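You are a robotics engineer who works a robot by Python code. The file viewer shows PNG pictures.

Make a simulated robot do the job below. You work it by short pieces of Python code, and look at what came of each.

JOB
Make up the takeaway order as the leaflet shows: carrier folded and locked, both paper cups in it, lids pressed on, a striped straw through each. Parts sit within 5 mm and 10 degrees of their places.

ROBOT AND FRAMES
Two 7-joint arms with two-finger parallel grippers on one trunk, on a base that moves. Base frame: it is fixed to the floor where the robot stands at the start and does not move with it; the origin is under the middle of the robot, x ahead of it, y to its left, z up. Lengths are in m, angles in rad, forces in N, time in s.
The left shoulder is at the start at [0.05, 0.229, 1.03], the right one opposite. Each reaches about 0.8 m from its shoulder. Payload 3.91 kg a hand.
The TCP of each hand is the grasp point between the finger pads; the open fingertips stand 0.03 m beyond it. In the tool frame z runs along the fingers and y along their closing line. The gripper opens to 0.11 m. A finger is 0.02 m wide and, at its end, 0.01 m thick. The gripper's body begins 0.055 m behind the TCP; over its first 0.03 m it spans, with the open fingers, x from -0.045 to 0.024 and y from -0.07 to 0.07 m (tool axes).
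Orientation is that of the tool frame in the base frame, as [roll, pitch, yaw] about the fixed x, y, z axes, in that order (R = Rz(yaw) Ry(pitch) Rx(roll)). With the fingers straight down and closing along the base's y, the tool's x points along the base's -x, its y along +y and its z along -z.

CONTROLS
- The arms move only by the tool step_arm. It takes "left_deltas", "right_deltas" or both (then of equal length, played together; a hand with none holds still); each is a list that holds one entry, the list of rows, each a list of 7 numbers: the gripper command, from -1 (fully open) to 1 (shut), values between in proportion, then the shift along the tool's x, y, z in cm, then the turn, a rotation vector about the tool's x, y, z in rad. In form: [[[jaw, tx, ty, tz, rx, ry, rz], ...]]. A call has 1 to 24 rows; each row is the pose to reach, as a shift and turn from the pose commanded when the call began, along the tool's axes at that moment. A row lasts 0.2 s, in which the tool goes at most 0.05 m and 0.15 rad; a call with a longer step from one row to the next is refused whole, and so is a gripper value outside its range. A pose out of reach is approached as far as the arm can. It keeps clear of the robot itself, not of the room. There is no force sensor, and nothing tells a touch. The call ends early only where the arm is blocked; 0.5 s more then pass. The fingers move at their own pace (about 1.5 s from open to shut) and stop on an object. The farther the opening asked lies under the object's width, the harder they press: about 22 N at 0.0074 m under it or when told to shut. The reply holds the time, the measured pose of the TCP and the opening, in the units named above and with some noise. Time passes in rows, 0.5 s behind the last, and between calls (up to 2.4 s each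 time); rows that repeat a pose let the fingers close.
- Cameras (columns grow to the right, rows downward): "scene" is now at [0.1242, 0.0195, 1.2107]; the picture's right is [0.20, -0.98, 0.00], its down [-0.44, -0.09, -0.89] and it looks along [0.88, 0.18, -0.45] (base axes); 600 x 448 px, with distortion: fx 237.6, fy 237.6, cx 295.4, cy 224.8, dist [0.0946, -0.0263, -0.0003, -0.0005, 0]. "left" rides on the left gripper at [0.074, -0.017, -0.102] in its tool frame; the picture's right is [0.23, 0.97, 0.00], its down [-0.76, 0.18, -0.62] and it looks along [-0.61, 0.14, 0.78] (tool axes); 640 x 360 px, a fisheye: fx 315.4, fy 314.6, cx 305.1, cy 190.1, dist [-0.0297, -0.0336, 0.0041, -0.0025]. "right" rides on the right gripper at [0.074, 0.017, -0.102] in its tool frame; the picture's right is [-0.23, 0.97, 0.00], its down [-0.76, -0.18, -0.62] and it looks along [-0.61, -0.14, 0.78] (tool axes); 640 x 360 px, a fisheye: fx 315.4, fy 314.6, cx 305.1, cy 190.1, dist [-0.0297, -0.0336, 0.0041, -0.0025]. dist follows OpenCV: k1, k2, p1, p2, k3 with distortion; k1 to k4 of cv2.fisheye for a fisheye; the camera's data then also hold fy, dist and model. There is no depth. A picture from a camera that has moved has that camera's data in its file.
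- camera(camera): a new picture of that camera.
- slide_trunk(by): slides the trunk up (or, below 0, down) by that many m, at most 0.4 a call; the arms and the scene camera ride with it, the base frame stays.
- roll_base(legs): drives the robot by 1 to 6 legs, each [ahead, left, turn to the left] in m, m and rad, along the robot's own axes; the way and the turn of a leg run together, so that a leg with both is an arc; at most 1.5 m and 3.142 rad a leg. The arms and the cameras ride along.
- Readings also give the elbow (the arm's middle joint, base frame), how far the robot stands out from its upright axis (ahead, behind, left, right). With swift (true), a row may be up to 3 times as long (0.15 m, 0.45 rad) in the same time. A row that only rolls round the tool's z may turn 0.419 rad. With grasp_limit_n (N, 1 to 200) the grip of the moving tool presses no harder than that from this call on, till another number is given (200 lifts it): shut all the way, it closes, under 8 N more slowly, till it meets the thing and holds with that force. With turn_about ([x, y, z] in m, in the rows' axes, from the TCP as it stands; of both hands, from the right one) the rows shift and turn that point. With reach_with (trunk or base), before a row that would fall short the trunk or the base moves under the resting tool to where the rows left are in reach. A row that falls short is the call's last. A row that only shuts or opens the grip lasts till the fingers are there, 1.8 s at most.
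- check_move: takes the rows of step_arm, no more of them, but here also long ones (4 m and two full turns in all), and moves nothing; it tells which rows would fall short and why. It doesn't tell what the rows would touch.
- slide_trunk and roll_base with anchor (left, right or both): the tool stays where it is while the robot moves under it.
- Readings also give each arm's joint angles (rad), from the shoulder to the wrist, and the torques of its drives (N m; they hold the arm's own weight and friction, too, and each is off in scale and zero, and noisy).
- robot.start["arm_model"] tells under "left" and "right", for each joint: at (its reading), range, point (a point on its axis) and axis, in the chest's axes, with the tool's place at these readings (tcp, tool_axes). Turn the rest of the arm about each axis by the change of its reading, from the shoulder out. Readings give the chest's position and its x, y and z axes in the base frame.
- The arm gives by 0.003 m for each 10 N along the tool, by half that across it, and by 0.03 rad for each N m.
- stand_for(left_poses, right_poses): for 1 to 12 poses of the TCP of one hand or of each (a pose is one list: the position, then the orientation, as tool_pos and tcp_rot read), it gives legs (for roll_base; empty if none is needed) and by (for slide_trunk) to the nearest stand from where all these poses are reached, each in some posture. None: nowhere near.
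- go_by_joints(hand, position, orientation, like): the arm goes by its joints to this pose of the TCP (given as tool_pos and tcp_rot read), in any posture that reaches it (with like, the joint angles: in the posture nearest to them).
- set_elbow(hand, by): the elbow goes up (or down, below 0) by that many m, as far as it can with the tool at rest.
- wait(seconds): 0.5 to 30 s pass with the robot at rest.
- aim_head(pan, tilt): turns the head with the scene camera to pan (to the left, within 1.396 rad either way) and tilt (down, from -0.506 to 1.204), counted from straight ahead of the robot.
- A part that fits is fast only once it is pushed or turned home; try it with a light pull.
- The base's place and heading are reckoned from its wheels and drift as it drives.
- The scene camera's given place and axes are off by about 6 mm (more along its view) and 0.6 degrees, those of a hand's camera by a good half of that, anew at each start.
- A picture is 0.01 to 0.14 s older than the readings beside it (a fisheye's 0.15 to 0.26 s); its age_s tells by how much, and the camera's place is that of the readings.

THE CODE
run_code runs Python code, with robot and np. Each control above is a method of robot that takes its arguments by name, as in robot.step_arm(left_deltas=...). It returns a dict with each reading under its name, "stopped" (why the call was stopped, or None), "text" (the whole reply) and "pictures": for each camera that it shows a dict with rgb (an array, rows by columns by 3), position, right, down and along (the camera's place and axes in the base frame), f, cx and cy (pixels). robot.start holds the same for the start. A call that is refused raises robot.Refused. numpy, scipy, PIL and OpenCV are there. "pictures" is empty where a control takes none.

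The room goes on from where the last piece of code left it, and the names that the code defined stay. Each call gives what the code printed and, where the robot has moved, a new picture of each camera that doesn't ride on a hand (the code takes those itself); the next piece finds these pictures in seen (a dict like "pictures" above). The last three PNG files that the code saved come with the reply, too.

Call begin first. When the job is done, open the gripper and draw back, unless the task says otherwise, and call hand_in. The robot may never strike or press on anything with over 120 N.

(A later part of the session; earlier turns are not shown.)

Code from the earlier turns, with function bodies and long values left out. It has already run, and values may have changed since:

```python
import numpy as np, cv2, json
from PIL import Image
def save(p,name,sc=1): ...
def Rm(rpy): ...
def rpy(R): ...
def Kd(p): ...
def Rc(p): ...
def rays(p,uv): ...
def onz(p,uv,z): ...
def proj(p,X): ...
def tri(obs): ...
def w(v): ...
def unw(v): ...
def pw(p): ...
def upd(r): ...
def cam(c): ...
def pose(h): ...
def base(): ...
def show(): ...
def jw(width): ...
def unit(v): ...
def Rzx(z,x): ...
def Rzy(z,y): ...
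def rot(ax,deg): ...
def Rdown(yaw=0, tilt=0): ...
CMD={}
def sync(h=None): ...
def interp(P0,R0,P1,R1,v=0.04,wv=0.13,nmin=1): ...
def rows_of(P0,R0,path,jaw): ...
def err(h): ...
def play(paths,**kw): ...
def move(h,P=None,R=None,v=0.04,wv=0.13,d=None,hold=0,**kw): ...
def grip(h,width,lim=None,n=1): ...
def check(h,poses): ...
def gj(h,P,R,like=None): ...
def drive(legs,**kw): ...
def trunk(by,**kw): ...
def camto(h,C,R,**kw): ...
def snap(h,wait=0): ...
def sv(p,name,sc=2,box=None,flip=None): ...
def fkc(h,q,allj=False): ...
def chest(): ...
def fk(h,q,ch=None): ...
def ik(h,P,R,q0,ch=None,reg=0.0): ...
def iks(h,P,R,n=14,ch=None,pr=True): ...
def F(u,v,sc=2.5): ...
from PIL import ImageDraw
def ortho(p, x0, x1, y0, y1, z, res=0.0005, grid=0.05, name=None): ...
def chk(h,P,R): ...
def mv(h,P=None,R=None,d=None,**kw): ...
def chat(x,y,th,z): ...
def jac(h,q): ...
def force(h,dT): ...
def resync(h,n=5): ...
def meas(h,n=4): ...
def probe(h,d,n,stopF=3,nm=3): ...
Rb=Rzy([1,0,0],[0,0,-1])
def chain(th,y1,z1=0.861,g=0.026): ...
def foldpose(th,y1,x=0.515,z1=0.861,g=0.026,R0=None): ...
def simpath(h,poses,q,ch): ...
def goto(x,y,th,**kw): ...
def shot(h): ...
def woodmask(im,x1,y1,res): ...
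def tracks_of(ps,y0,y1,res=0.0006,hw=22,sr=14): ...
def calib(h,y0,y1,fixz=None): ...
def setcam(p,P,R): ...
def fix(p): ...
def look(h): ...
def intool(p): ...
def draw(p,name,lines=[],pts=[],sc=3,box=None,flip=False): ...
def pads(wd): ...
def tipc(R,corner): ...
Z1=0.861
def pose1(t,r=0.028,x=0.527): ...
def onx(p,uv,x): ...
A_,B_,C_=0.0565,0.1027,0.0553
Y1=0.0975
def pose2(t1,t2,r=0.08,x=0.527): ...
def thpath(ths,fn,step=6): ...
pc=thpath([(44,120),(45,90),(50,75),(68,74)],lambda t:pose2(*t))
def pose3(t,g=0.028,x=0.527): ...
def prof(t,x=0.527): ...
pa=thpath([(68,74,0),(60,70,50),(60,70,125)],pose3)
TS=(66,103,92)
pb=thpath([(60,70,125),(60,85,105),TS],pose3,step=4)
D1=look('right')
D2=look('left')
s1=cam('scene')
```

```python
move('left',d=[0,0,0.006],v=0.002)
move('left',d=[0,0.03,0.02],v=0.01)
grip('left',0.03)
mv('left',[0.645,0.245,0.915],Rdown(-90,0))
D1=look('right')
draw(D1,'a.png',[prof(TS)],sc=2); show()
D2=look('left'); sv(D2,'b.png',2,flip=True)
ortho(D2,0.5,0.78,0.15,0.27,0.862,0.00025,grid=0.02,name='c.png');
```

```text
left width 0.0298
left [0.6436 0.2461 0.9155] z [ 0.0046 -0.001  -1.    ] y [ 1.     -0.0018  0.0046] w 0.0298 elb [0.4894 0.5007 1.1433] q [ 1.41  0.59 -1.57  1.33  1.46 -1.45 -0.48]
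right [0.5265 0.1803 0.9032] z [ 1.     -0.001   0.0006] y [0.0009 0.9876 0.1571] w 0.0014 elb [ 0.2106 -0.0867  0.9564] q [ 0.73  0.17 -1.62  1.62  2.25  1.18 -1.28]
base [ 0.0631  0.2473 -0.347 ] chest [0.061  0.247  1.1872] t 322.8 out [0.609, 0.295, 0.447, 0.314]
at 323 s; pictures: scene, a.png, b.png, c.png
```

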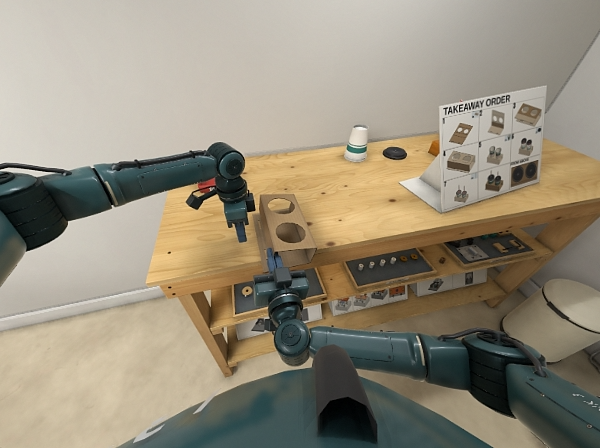

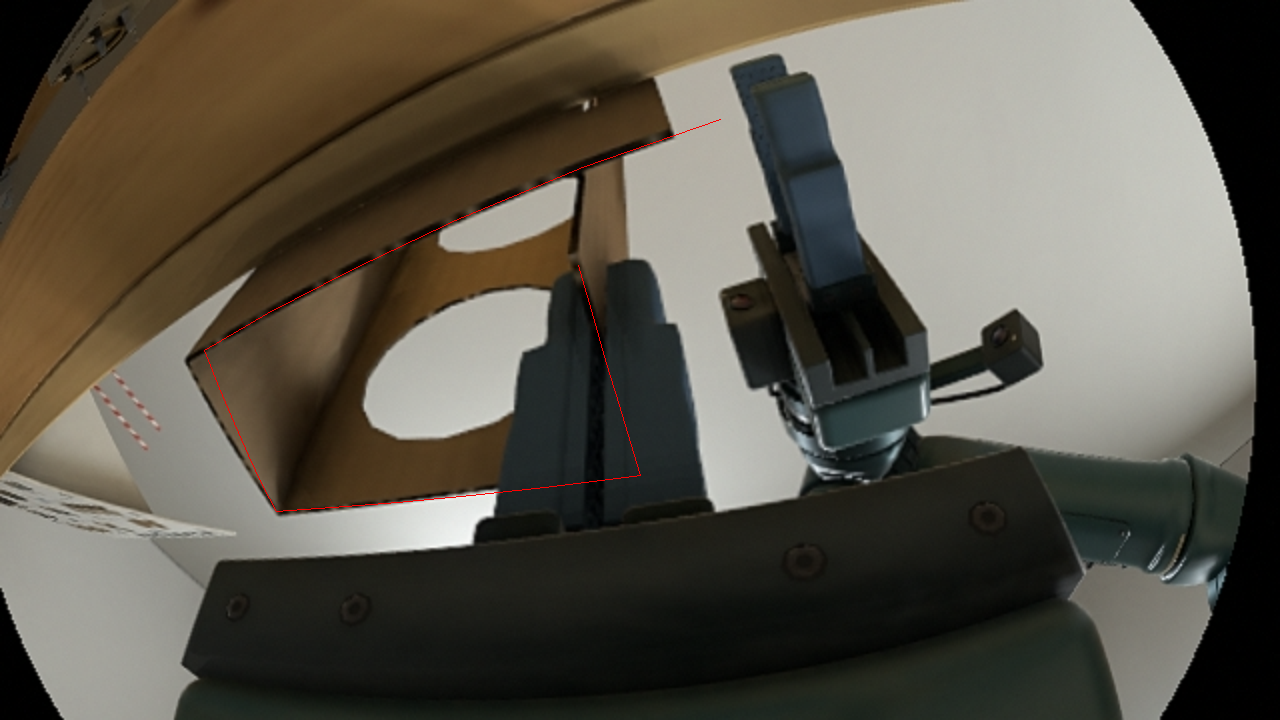

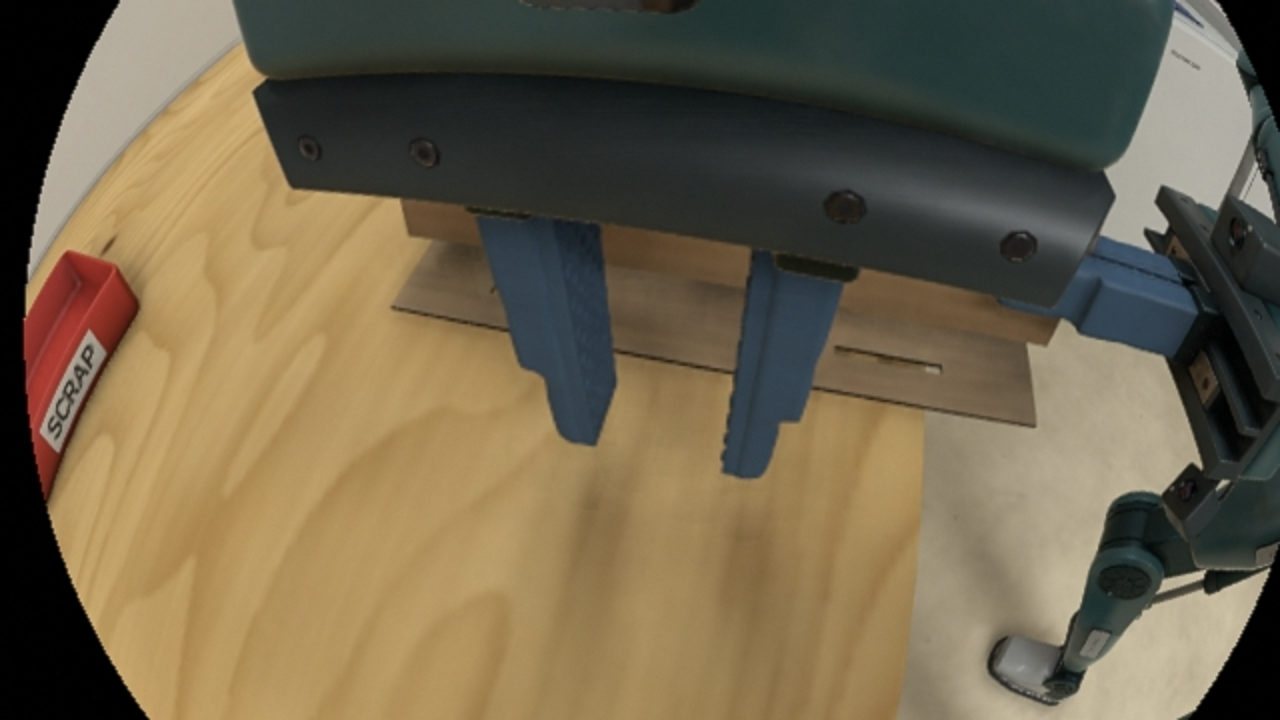

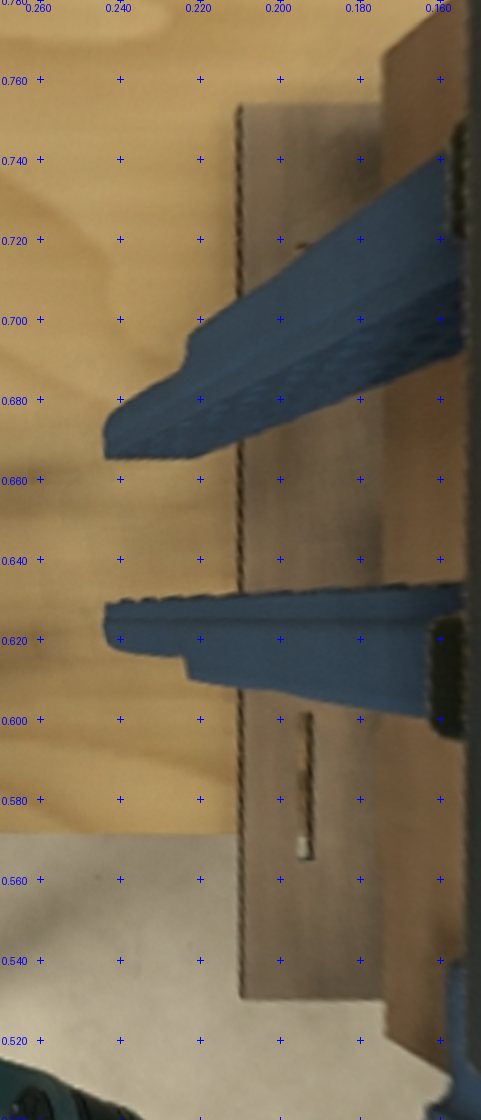

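```python
print(onx(D1,[(673/2,134/2),(189/2,360/2),(279/2,514/2),(574/2,256/2)],0.527))
grip('left',0.012)
mv('left',[0.643,0.2112,0.905],Rdown(-90,0),v=0.015)
move('left',[0.643,0.2112,0.895],v=0.005)
probe('left',[0,0,-0.001],10,stopF=6,nm=2)
D1=look('right')
draw(D1,'a.png',[prof(TS)],sc=2); show()
D2=look('left'); sv(D2,'b.png',2,flip=True)
ortho(D2,0.5,0.78,0.15,0.27,0.862,0.00025,grid=0.02,name='c.png');
```

```text
[[0.527  0.2076 0.8609]
 [0.527  0.0905 0.8612]
 [0.527  0.0747 0.9139]
 [0.527  0.1842 0.8756]]
left width 0.0114
0 cmd [0.643  0.2112 0.894 ] meas [0.6414 0.2115 0.8948] fk [0.6423 0.2104 0.8939] F [-0.1  0.6  0.9]
1 cmd [0.643  0.2112 0.893 ] meas [0.6433 0.2109 0.8926] fk [0.6421 0.2108 0.8923] F [-0.4  0.9  0.8]
2 cmd [0.643  0.2112 0.892 ] meas [0.6428 0.212  0.8922] fk [0.6423 0.2112 0.8913] F [-0.2  0.6  1.5]
3 cmd [0.643  0.2112 0.891 ] meas [0.6428 0.212  0.8922] fk [0.6426 0.2108 0.8919] F [-0.1  0.8  3.4]
4 cmd [0.643  0.2112 0.89  ] meas [0.6427 0.212  0.8921] fk [0.6423 0.2108 0.8915] F [-0.2  1.   5.1]
5 cmd [0.643  0.2112 0.889 ] meas [0.6428 0.2119 0.8921] fk [0.6424 0.2109 0.8916] F [-0.5  1.4  6.7]
left [0.6427 0.2119 0.8921] z [ 0.0046 -0.003  -1.    ] y [ 1.     -0.0028  0.0046] w 0.0113 elb [0.4918 0.4648 1.1372] q [ 1.4   0.48 -1.62  1.22  1.46 -1.4  -0.47]
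right [0.5265 0.1802 0.9034] z [ 1.     -0.003   0.0006] y [0.0029 0.9877 0.1562] w 0.0014 elb [ 0.2166 -0.0906  0.9612] q [ 0.75  0.17 -1.64  1.62  2.26  1.19 -1.27]
base [ 0.0631  0.2473 -0.347 ] chest [0.0604 0.2468 1.1858] t 336.0 out [0.619, 0.295, 0.418, 0.315]
at 337 s; pictures: scene, a.png, b.png, c.png
```

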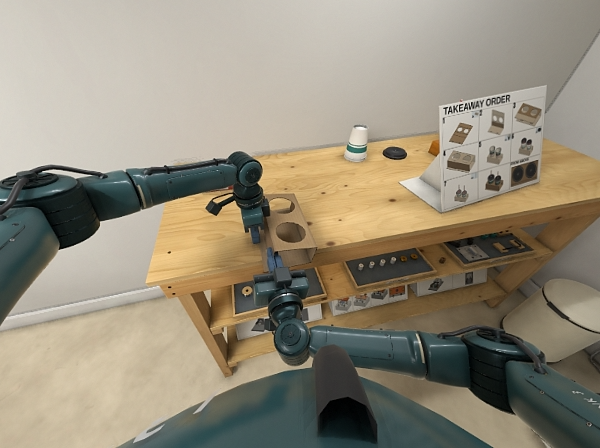

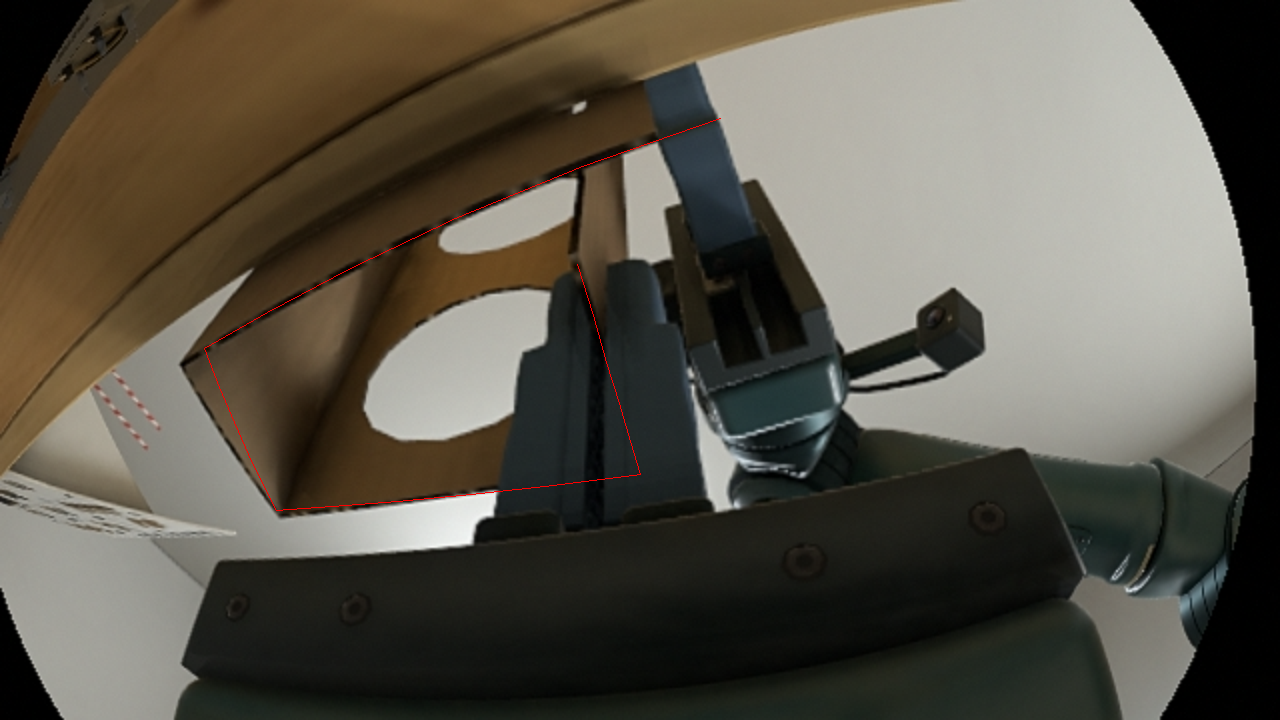

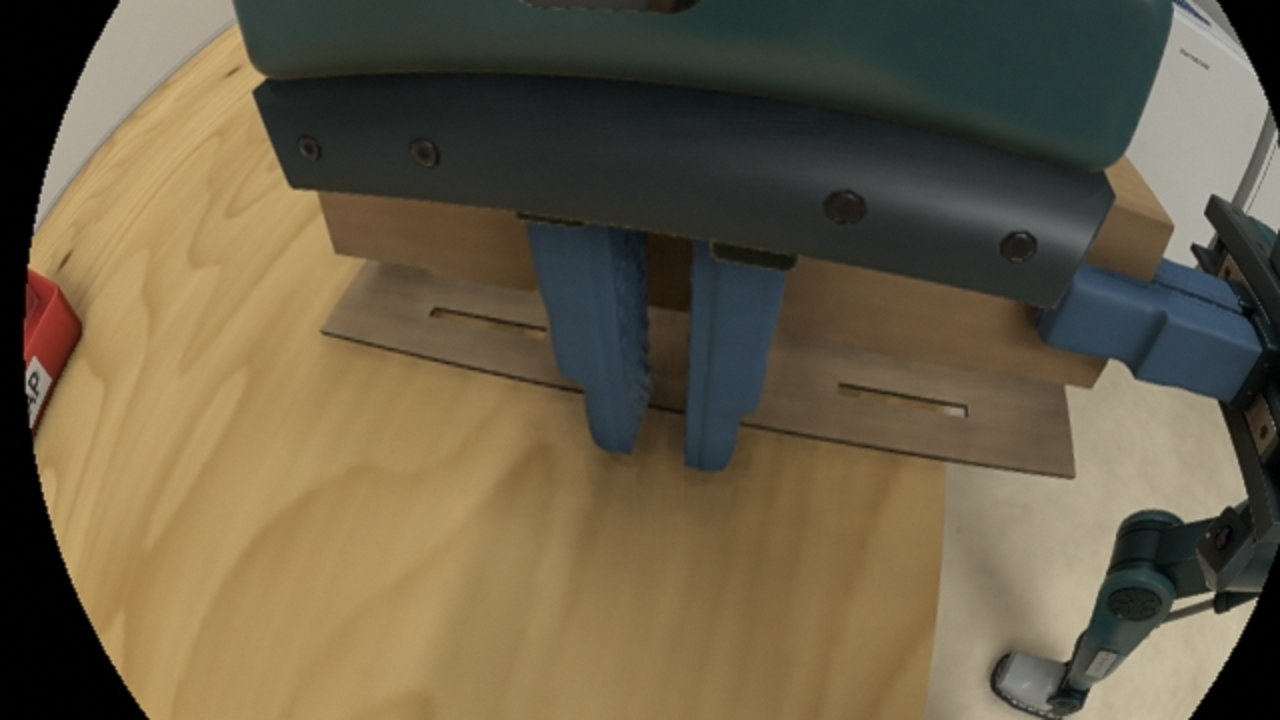

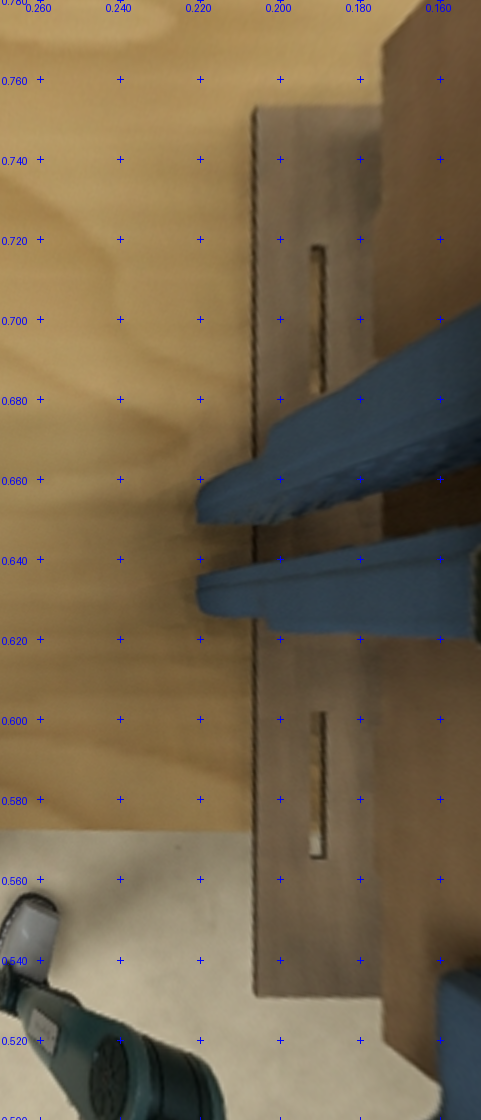

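```python
e=onx(D1,[(182/2,364/2),(281/2,516/2),(574/2,256/2)],0.527); print(e)
Y1=float(e[0,1])
def wallpose(y,zb,ang=270,g=0.028,x=0.527):
    # (y,zb): the wall's lower edge (without tab)
    a=np.radians(ang); dv=np.array([-np.cos(a),np.sin(a)]); G=np.array([y,zb])-(C_-g)*dv
    return np.array([x,G[0],G[1]]),rot([1,0,0],-ang)@Rb
YS=Y1+0.1020
move('right',*wallpose(YS,0.862+0.005),v=0.003,wv=0.04)
def tabview():
    global D1,D2
    D1=look('right'); sv(D1,'a.png',2)
    D2=look('left'); sv(D2,'b.png',3.5,box=(90,110,490,250),flip=True)
    print(pose('right')[0],pose('left')[0])
tabview()
ortho(D2,0.5,0.78,0.15,0.27,0.862,0.00025,grid=0.02,name='c.png');
```

```text
[[0.527  0.0869 0.8614]
 [0.527  0.0742 0.9153]
 [0.527  0.1841 0.8759]]
[0.5278 0.1895 0.8941] [0.6426 0.2117 0.8921]
at 339 s; pictures: scene, a.png, b.png, c.png
```

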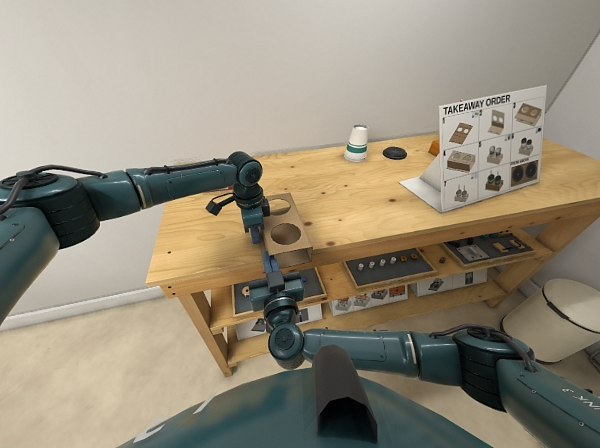

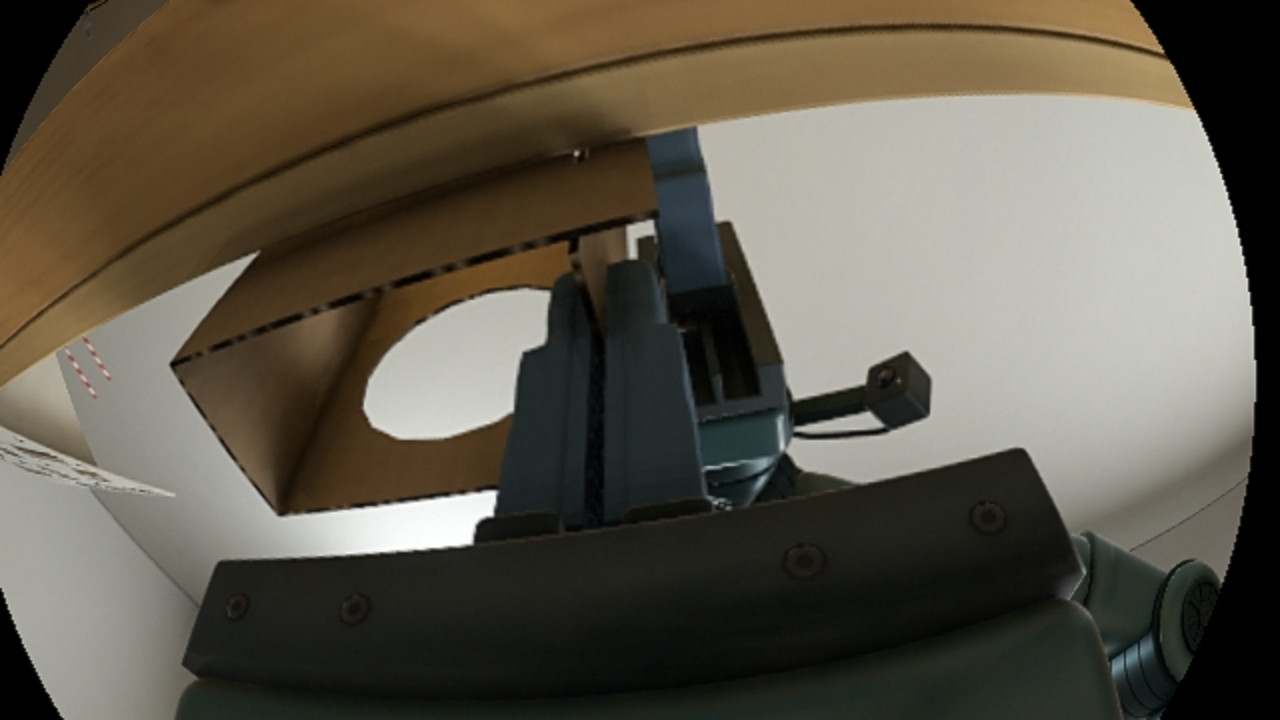

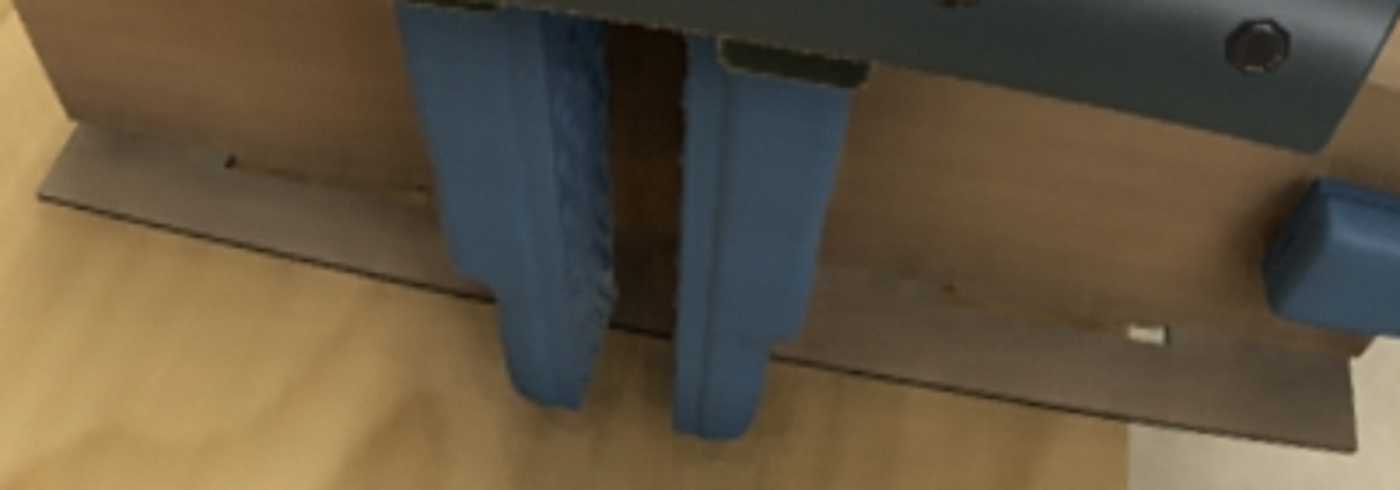

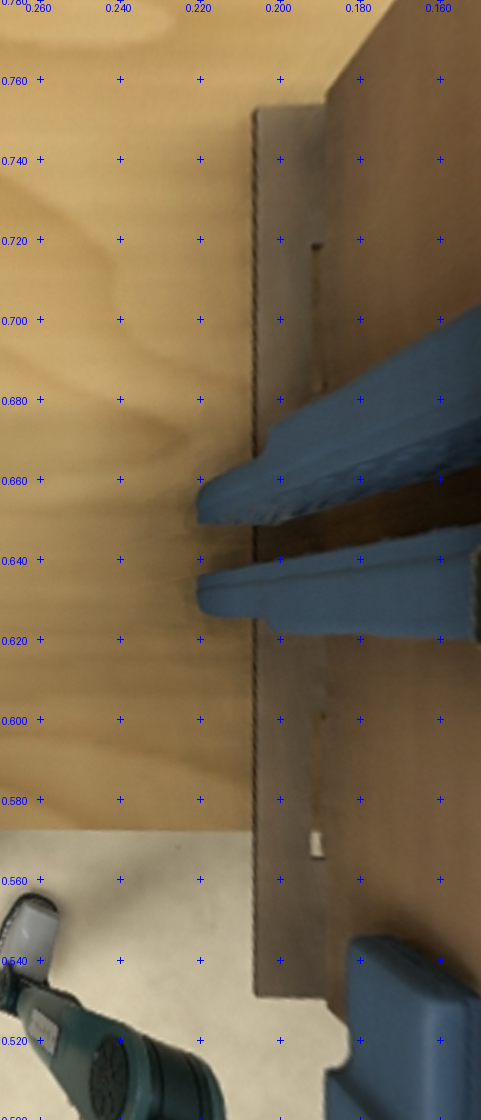

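```python
print(onx(D1,[(657/2,214/2),(574/2,255/2),(172/2,365/2)],0.527))
probe('right',[0,0,-0.001],8,stopF=3.5,nm=3)
tabview()
ortho(D2,0.5,0.78,0.15,0.27,0.862,0.00025,grid=0.02,name='c.png');
```

```text
[[0.527  0.2049 0.8601]
 [0.527  0.1895 0.8645]
 [0.527  0.0882 0.8646]]
0 cmd [0.527  0.1889 0.8933] meas [0.5267 0.1895 0.8936] fk [0.5266 0.1889 0.8929] F [ 0.3 -0.6 -0.2]
1 cmd [0.527  0.1889 0.8923] meas [0.5279 0.1897 0.8926] fk [0.5265 0.1888 0.892 ] F [-0.4 -0.6 -0.3]
2 cmd [0.527  0.1889 0.8913] meas [0.5269 0.1897 0.891 ] fk [0.5267 0.1884 0.8913] F [ 0.3 -0.4  1.8]
3 cmd [0.527  0.1889 0.8903] meas [0.5268 0.1896 0.8909] fk [0.5262 0.1892 0.8914] F [-0.8 -1.   4.6]
[0.5268 0.1897 0.8909] [0.6424 0.2117 0.892 ]
at 349 s; pictures: scene, a.png, b.png, c.png
```

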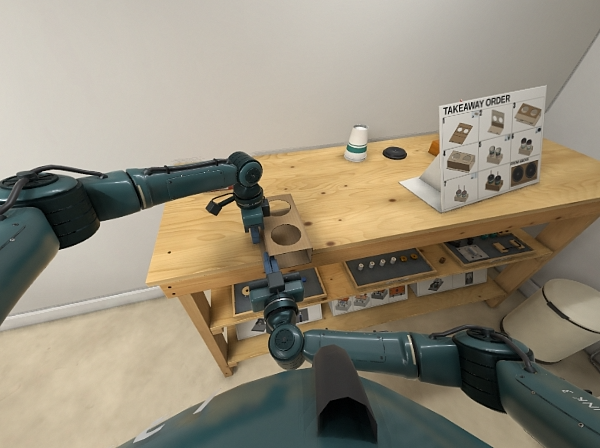

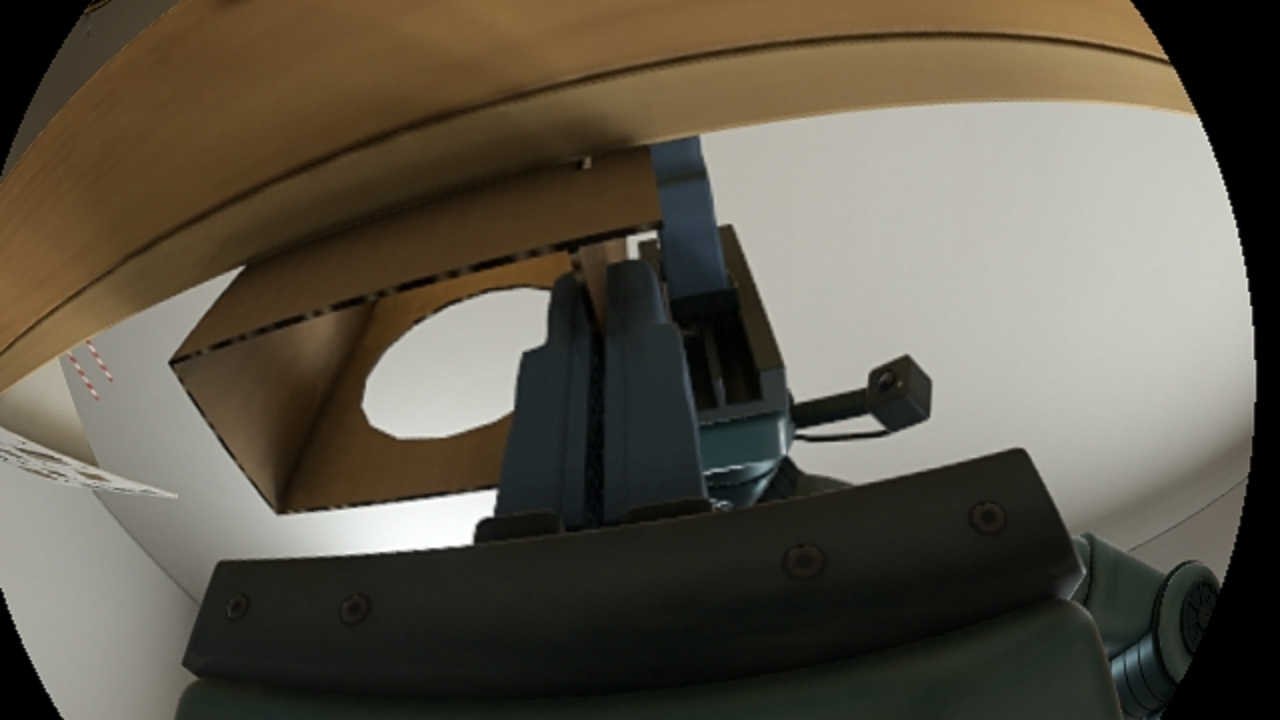

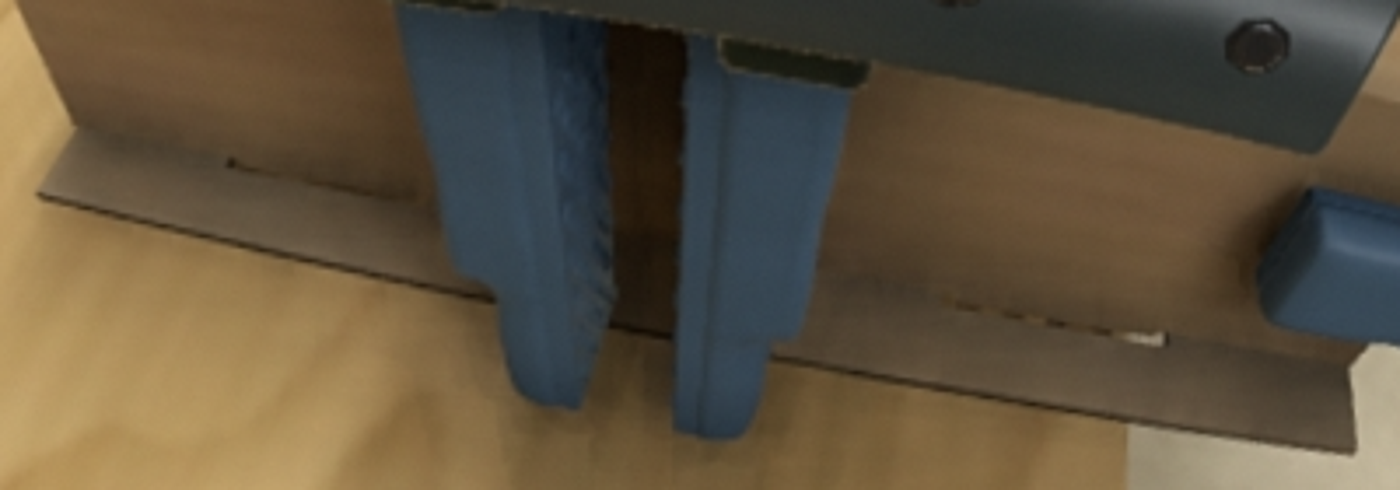

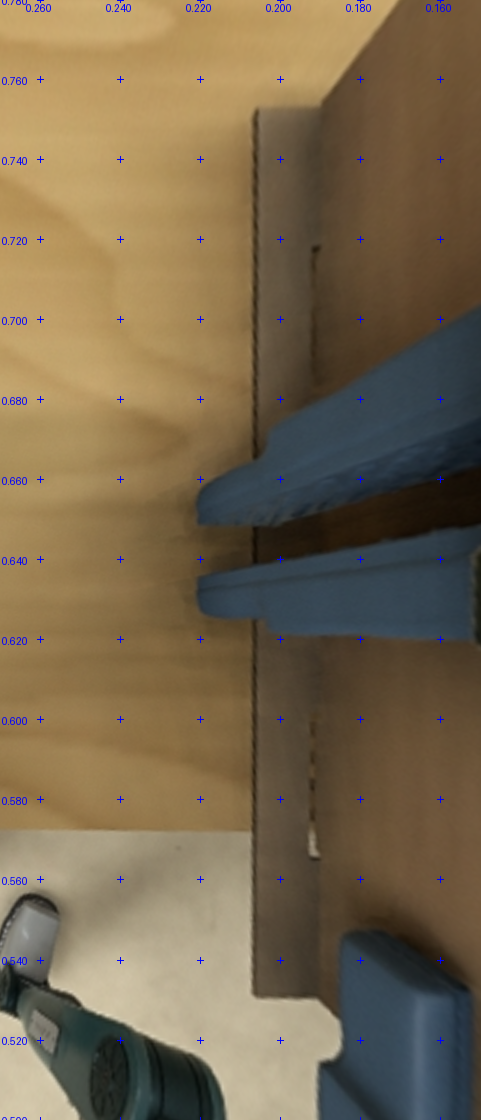

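```python
probe('right',[0,0,-0.001],3,stopF=6,nm=3)
D2=look('left'); sv(D2,'c.png',3.5,box=(90,110,490,250),flip=True)
P0=CMD['right'][0].copy()
move('right',[P0[0],P0[1],0.8918],v=0.002)
probe('right',[0,0,0.001],3,stopF=3.5,nm=3)
tabview()
```

```text
0 cmd [0.527  0.1889 0.8893] meas [0.5269 0.1898 0.8909] fk [0.5268 0.1895 0.8924] F [-1.3  0.1  1.9]
1 cmd [0.527  0.1889 0.8883] meas [0.527  0.1898 0.8908] fk [0.5274 0.1885 0.8917] F [-2.1 -0.2  3.8]
2 cmd [0.527  0.1889 0.8873] meas [0.5269 0.19   0.8906] fk [0.5265 0.19   0.8914] F [-0.5 -0.6  5.3]
0 cmd [0.527  0.1889 0.8928] meas [0.5269 0.1897 0.8913] fk [0.5266 0.1895 0.8921] F [ 0.2  0.4 -3.4]
1 cmd [0.527  0.1889 0.8938] meas [0.5278 0.1889 0.8932] fk [0.5266 0.1897 0.8937] F [-0.4 -0.9 -2.4]
2 cmd [0.527  0.1889 0.8948] meas [0.5271 0.1893 0.8941] fk [0.5267 0.1886 0.8938] F [-2.4  0.1 -3.1]
[0.5272 0.1893 0.8941] [0.6424 0.2105 0.8921]
at 366 s; pictures: scene, c.png, a.png, b.png
```

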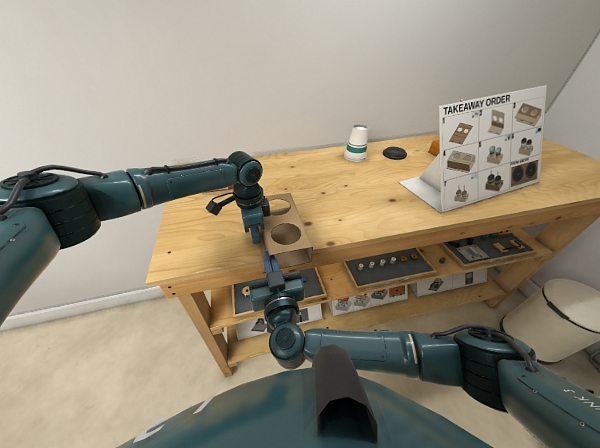

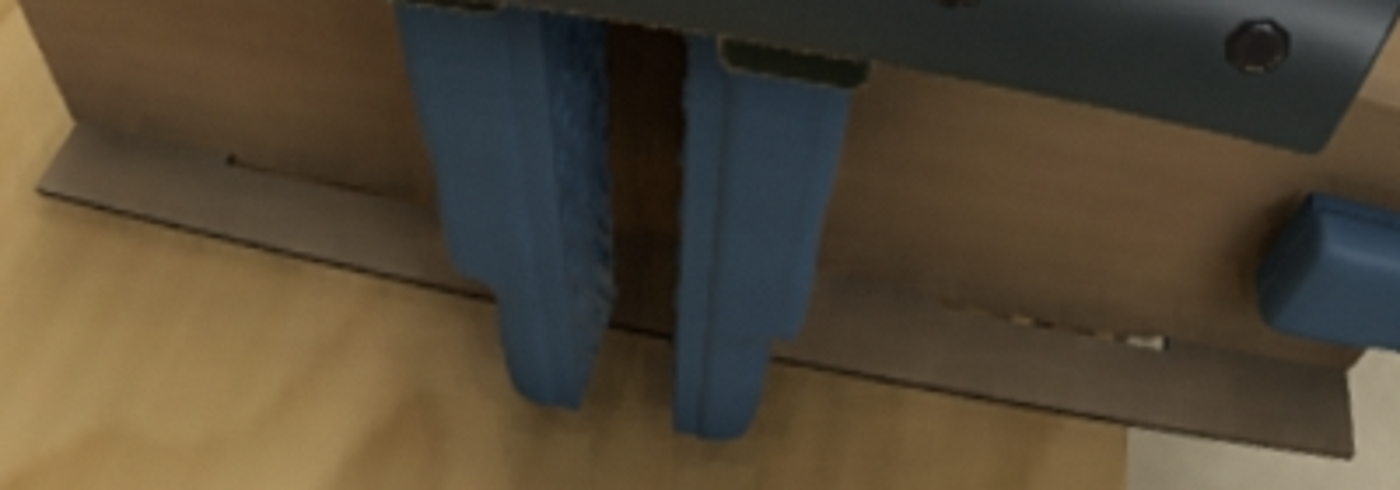

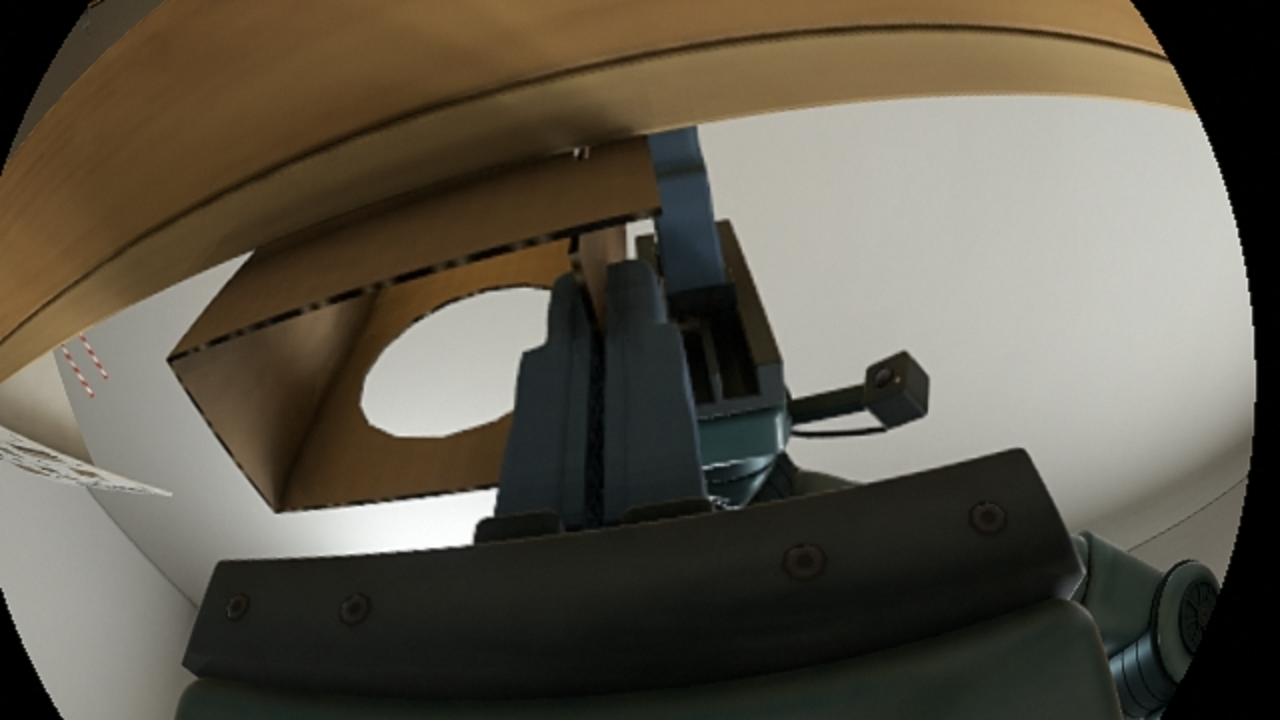

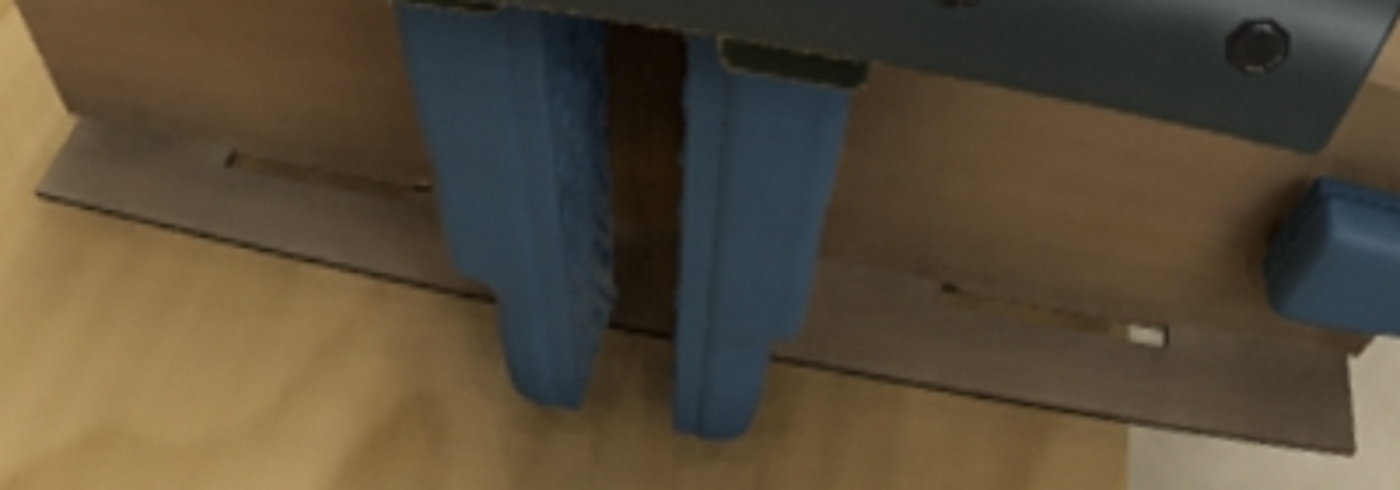

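```python
move('right',d=[0,0.0012,0])
probe('right',[0,0,-0.001],8,stopF=4.5,nm=3)
tabview()
ortho(D2,0.5,0.78,0.15,0.27,0.862,0.00025,grid=0.02,name='c.png');
```

```text
0 cmd [0.527  0.1901 0.8938] meas [0.5277 0.1897 0.8933] fk [0.5271 0.1902 0.8939] F [-0.2 -0.2  0.4]
1 cmd [0.527  0.1901 0.8928] meas [0.5271 0.1899 0.8925] fk [0.5272 0.1899 0.8924] F [ 0.5  0.2 -0.3]
2 cmd [0.527  0.1901 0.8918] meas [0.5263 0.1902 0.8915] fk [0.5272 0.1899 0.8928] F [0.6 0.3 1.5]
3 cmd [0.527  0.1901 0.8908] meas [0.5263 0.1901 0.8914] fk [0.5267 0.1901 0.892 ] F [0.6 0.  3.9]
4 cmd [0.527  0.1901 0.8898] meas [0.5262 0.1902 0.8914] fk [0.5267 0.1901 0.892 ] F [-0.3 -0.2  4. ]
5 cmd [0.527  0.1901 0.8888] meas [0.5262 0.1902 0.8913] fk [0.5266 0.1901 0.892 ] F [ 0.2 -0.5  5.8]
[0.5262 0.1902 0.8913] [0.642  0.2107 0.892 ]
at 381 s; pictures: scene, a.png, b.png, c.png
```

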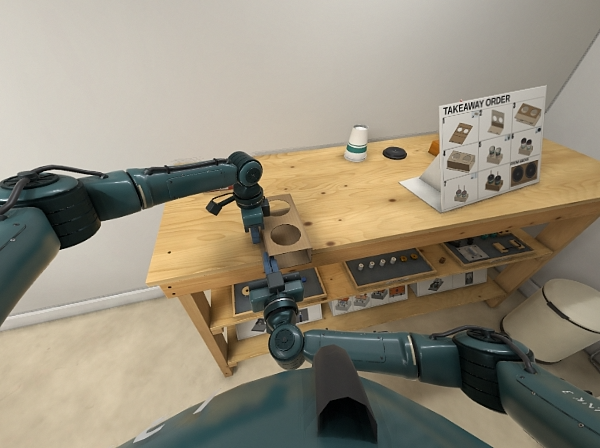

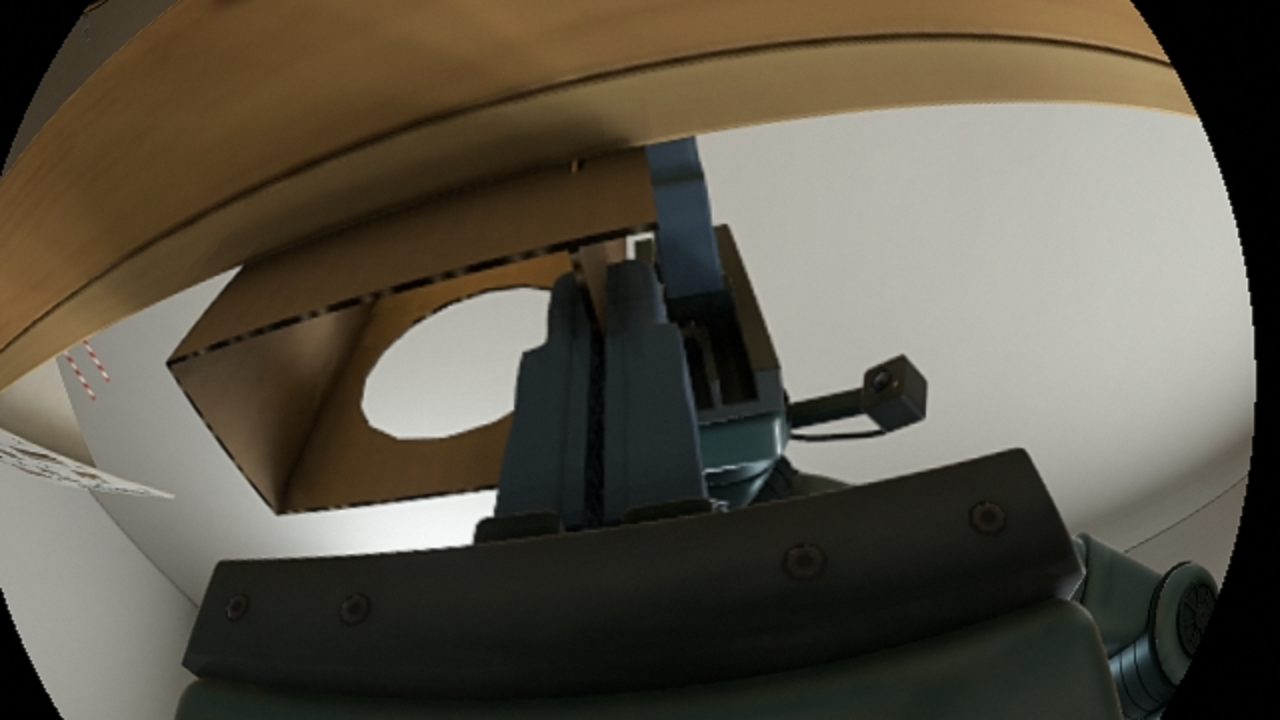

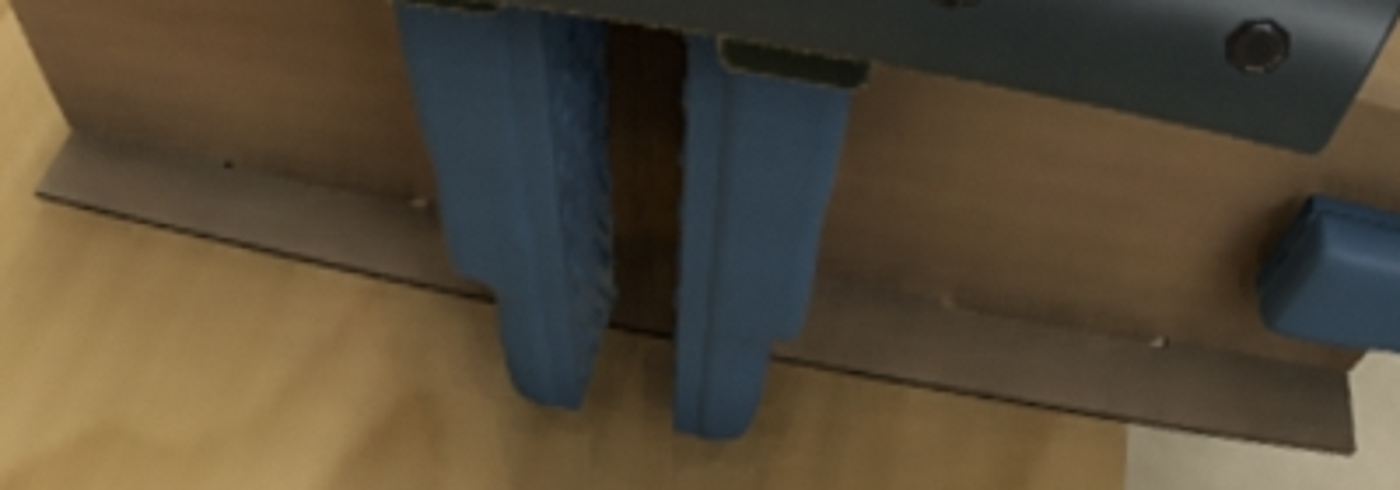

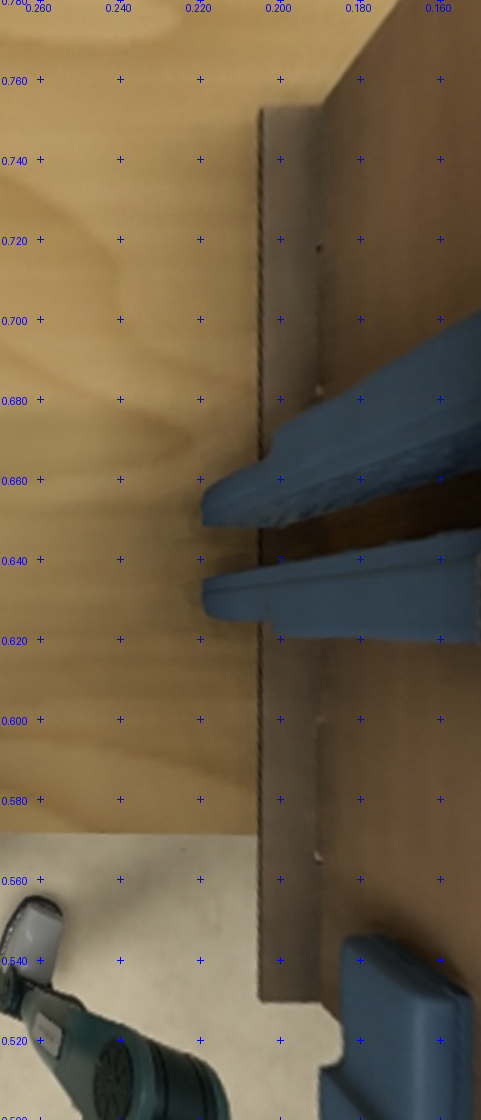

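```python
def orthox(p,x,y0,y1,z0,z1,res,name=None):
    ys=np.arange(y1,y0,-res); zs=np.arange(z1,z0,-res); Y,Z=np.meshgrid(ys,zs)
    uv=proj(p,np.c_[np.full(Y.size,x),Y.ravel(),Z.ravel()]).astype(np.float32)
    im=cv2.remap(p['rgb'],uv[:,0].reshape(Y.shape),uv[:,1].reshape(Y.shape),cv2.INTER_CUBIC)
    im=(255*(im/255.)**0.6).astype(np.uint8)
    I=Image.fromarray(im); d=ImageDraw.Draw(I)
    for gz in np.arange(np.ceil(z0*200)/200,z1,0.005): v=(z1-gz)/res; d.line([0,v,8,v],fill=(0,0,255)); d.text((10,v-5),'%.3f'%gz,fill=(0,0,255))
    for gy in np.arange(np.ceil(y0*100)/100,y1,0.01): u=(y1-gy)/res; d.line([u,0,u,8],fill=(0,0,255)); d.text((u-12,10),'%.3f'%gy,fill=(0,0,255))
    if name: I.save(name)
    return I
orthox(D1,0.527,0.16,0.22,0.84,0.88,0.00006,'a.png');
sv(D2,'b.png',14,box=(90,120,170,170),flip=True)
```

```text
at 381 s; pictures: a.png, b.png
```

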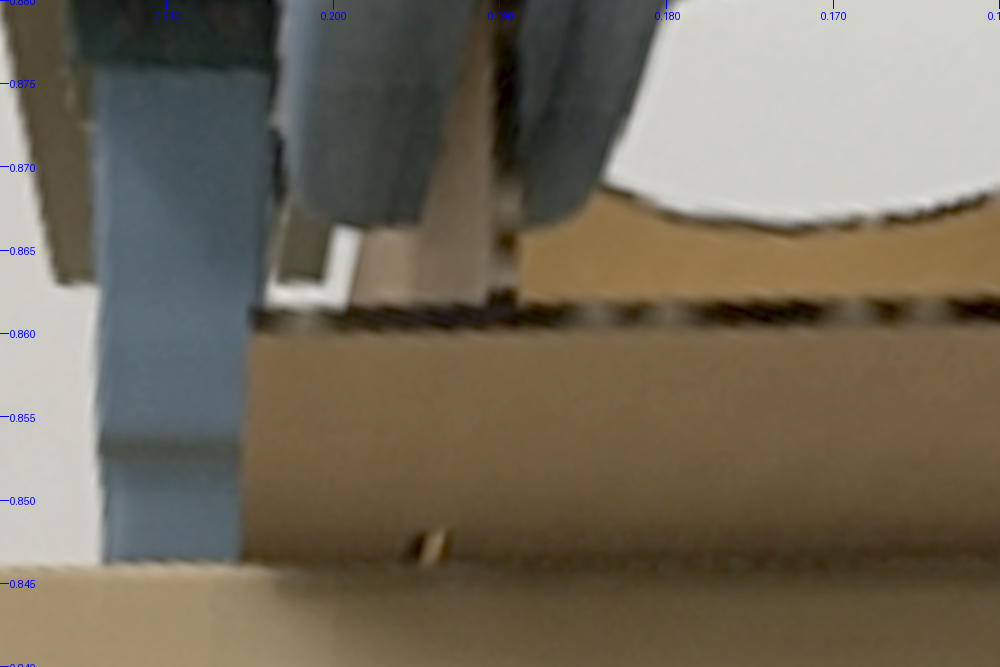

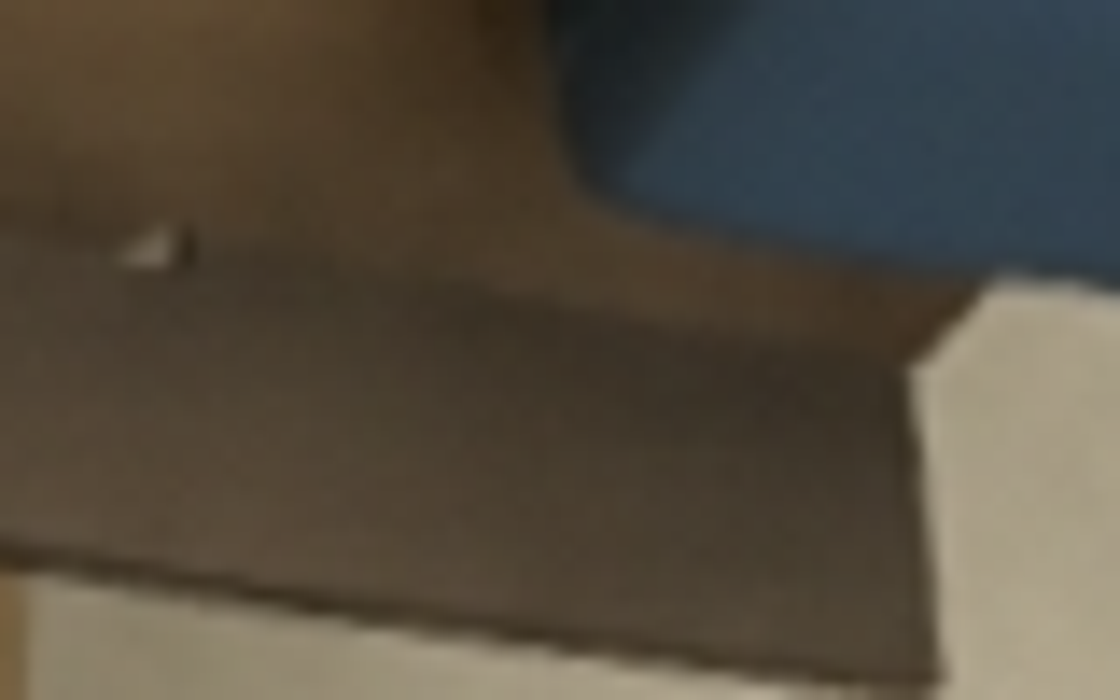

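```python
probe('right',[0,0,-0.001],2,stopF=6,nm=3)
P0=CMD['right'][0].copy()
move('right',[P0[0],P0[1],0.8918],v=0.002)
probe('right',[0,0,0.001],3,stopF=4.5,nm=3)
tabview()
orthox(D1,0.527,0.16,0.22,0.84,0.88,0.00008,'a.png');
```

```text
0 cmd [0.527  0.1901 0.8878] meas [0.5262 0.1903 0.8912] fk [0.5265 0.1898 0.8919] F [-1.2 -0.7  2.2]
1 cmd [0.527  0.1901 0.8868] meas [0.526  0.1904 0.8911] fk [0.5271 0.1899 0.892 ] F [-1.2 -1.   3.5]
0 cmd [0.527  0.1901 0.8928] meas [0.5262 0.1905 0.8917] fk [0.5266 0.1903 0.8919] F [ 0.9  0.9 -3.1]
1 cmd [0.527  0.1901 0.8938] meas [0.5254 0.1886 0.8931] fk [0.5265 0.19   0.8938] F [ 0.2  0.2 -2.2]
2 cmd [0.527  0.1901 0.8948] meas [0.5276 0.1901 0.894 ] fk [0.5269 0.1902 0.8952] F [-2.6  0.4 -2.7]
[0.5276 0.1901 0.894 ] [0.6424 0.2106 0.8921]
at 396 s; pictures: scene, b.png, a.png
```

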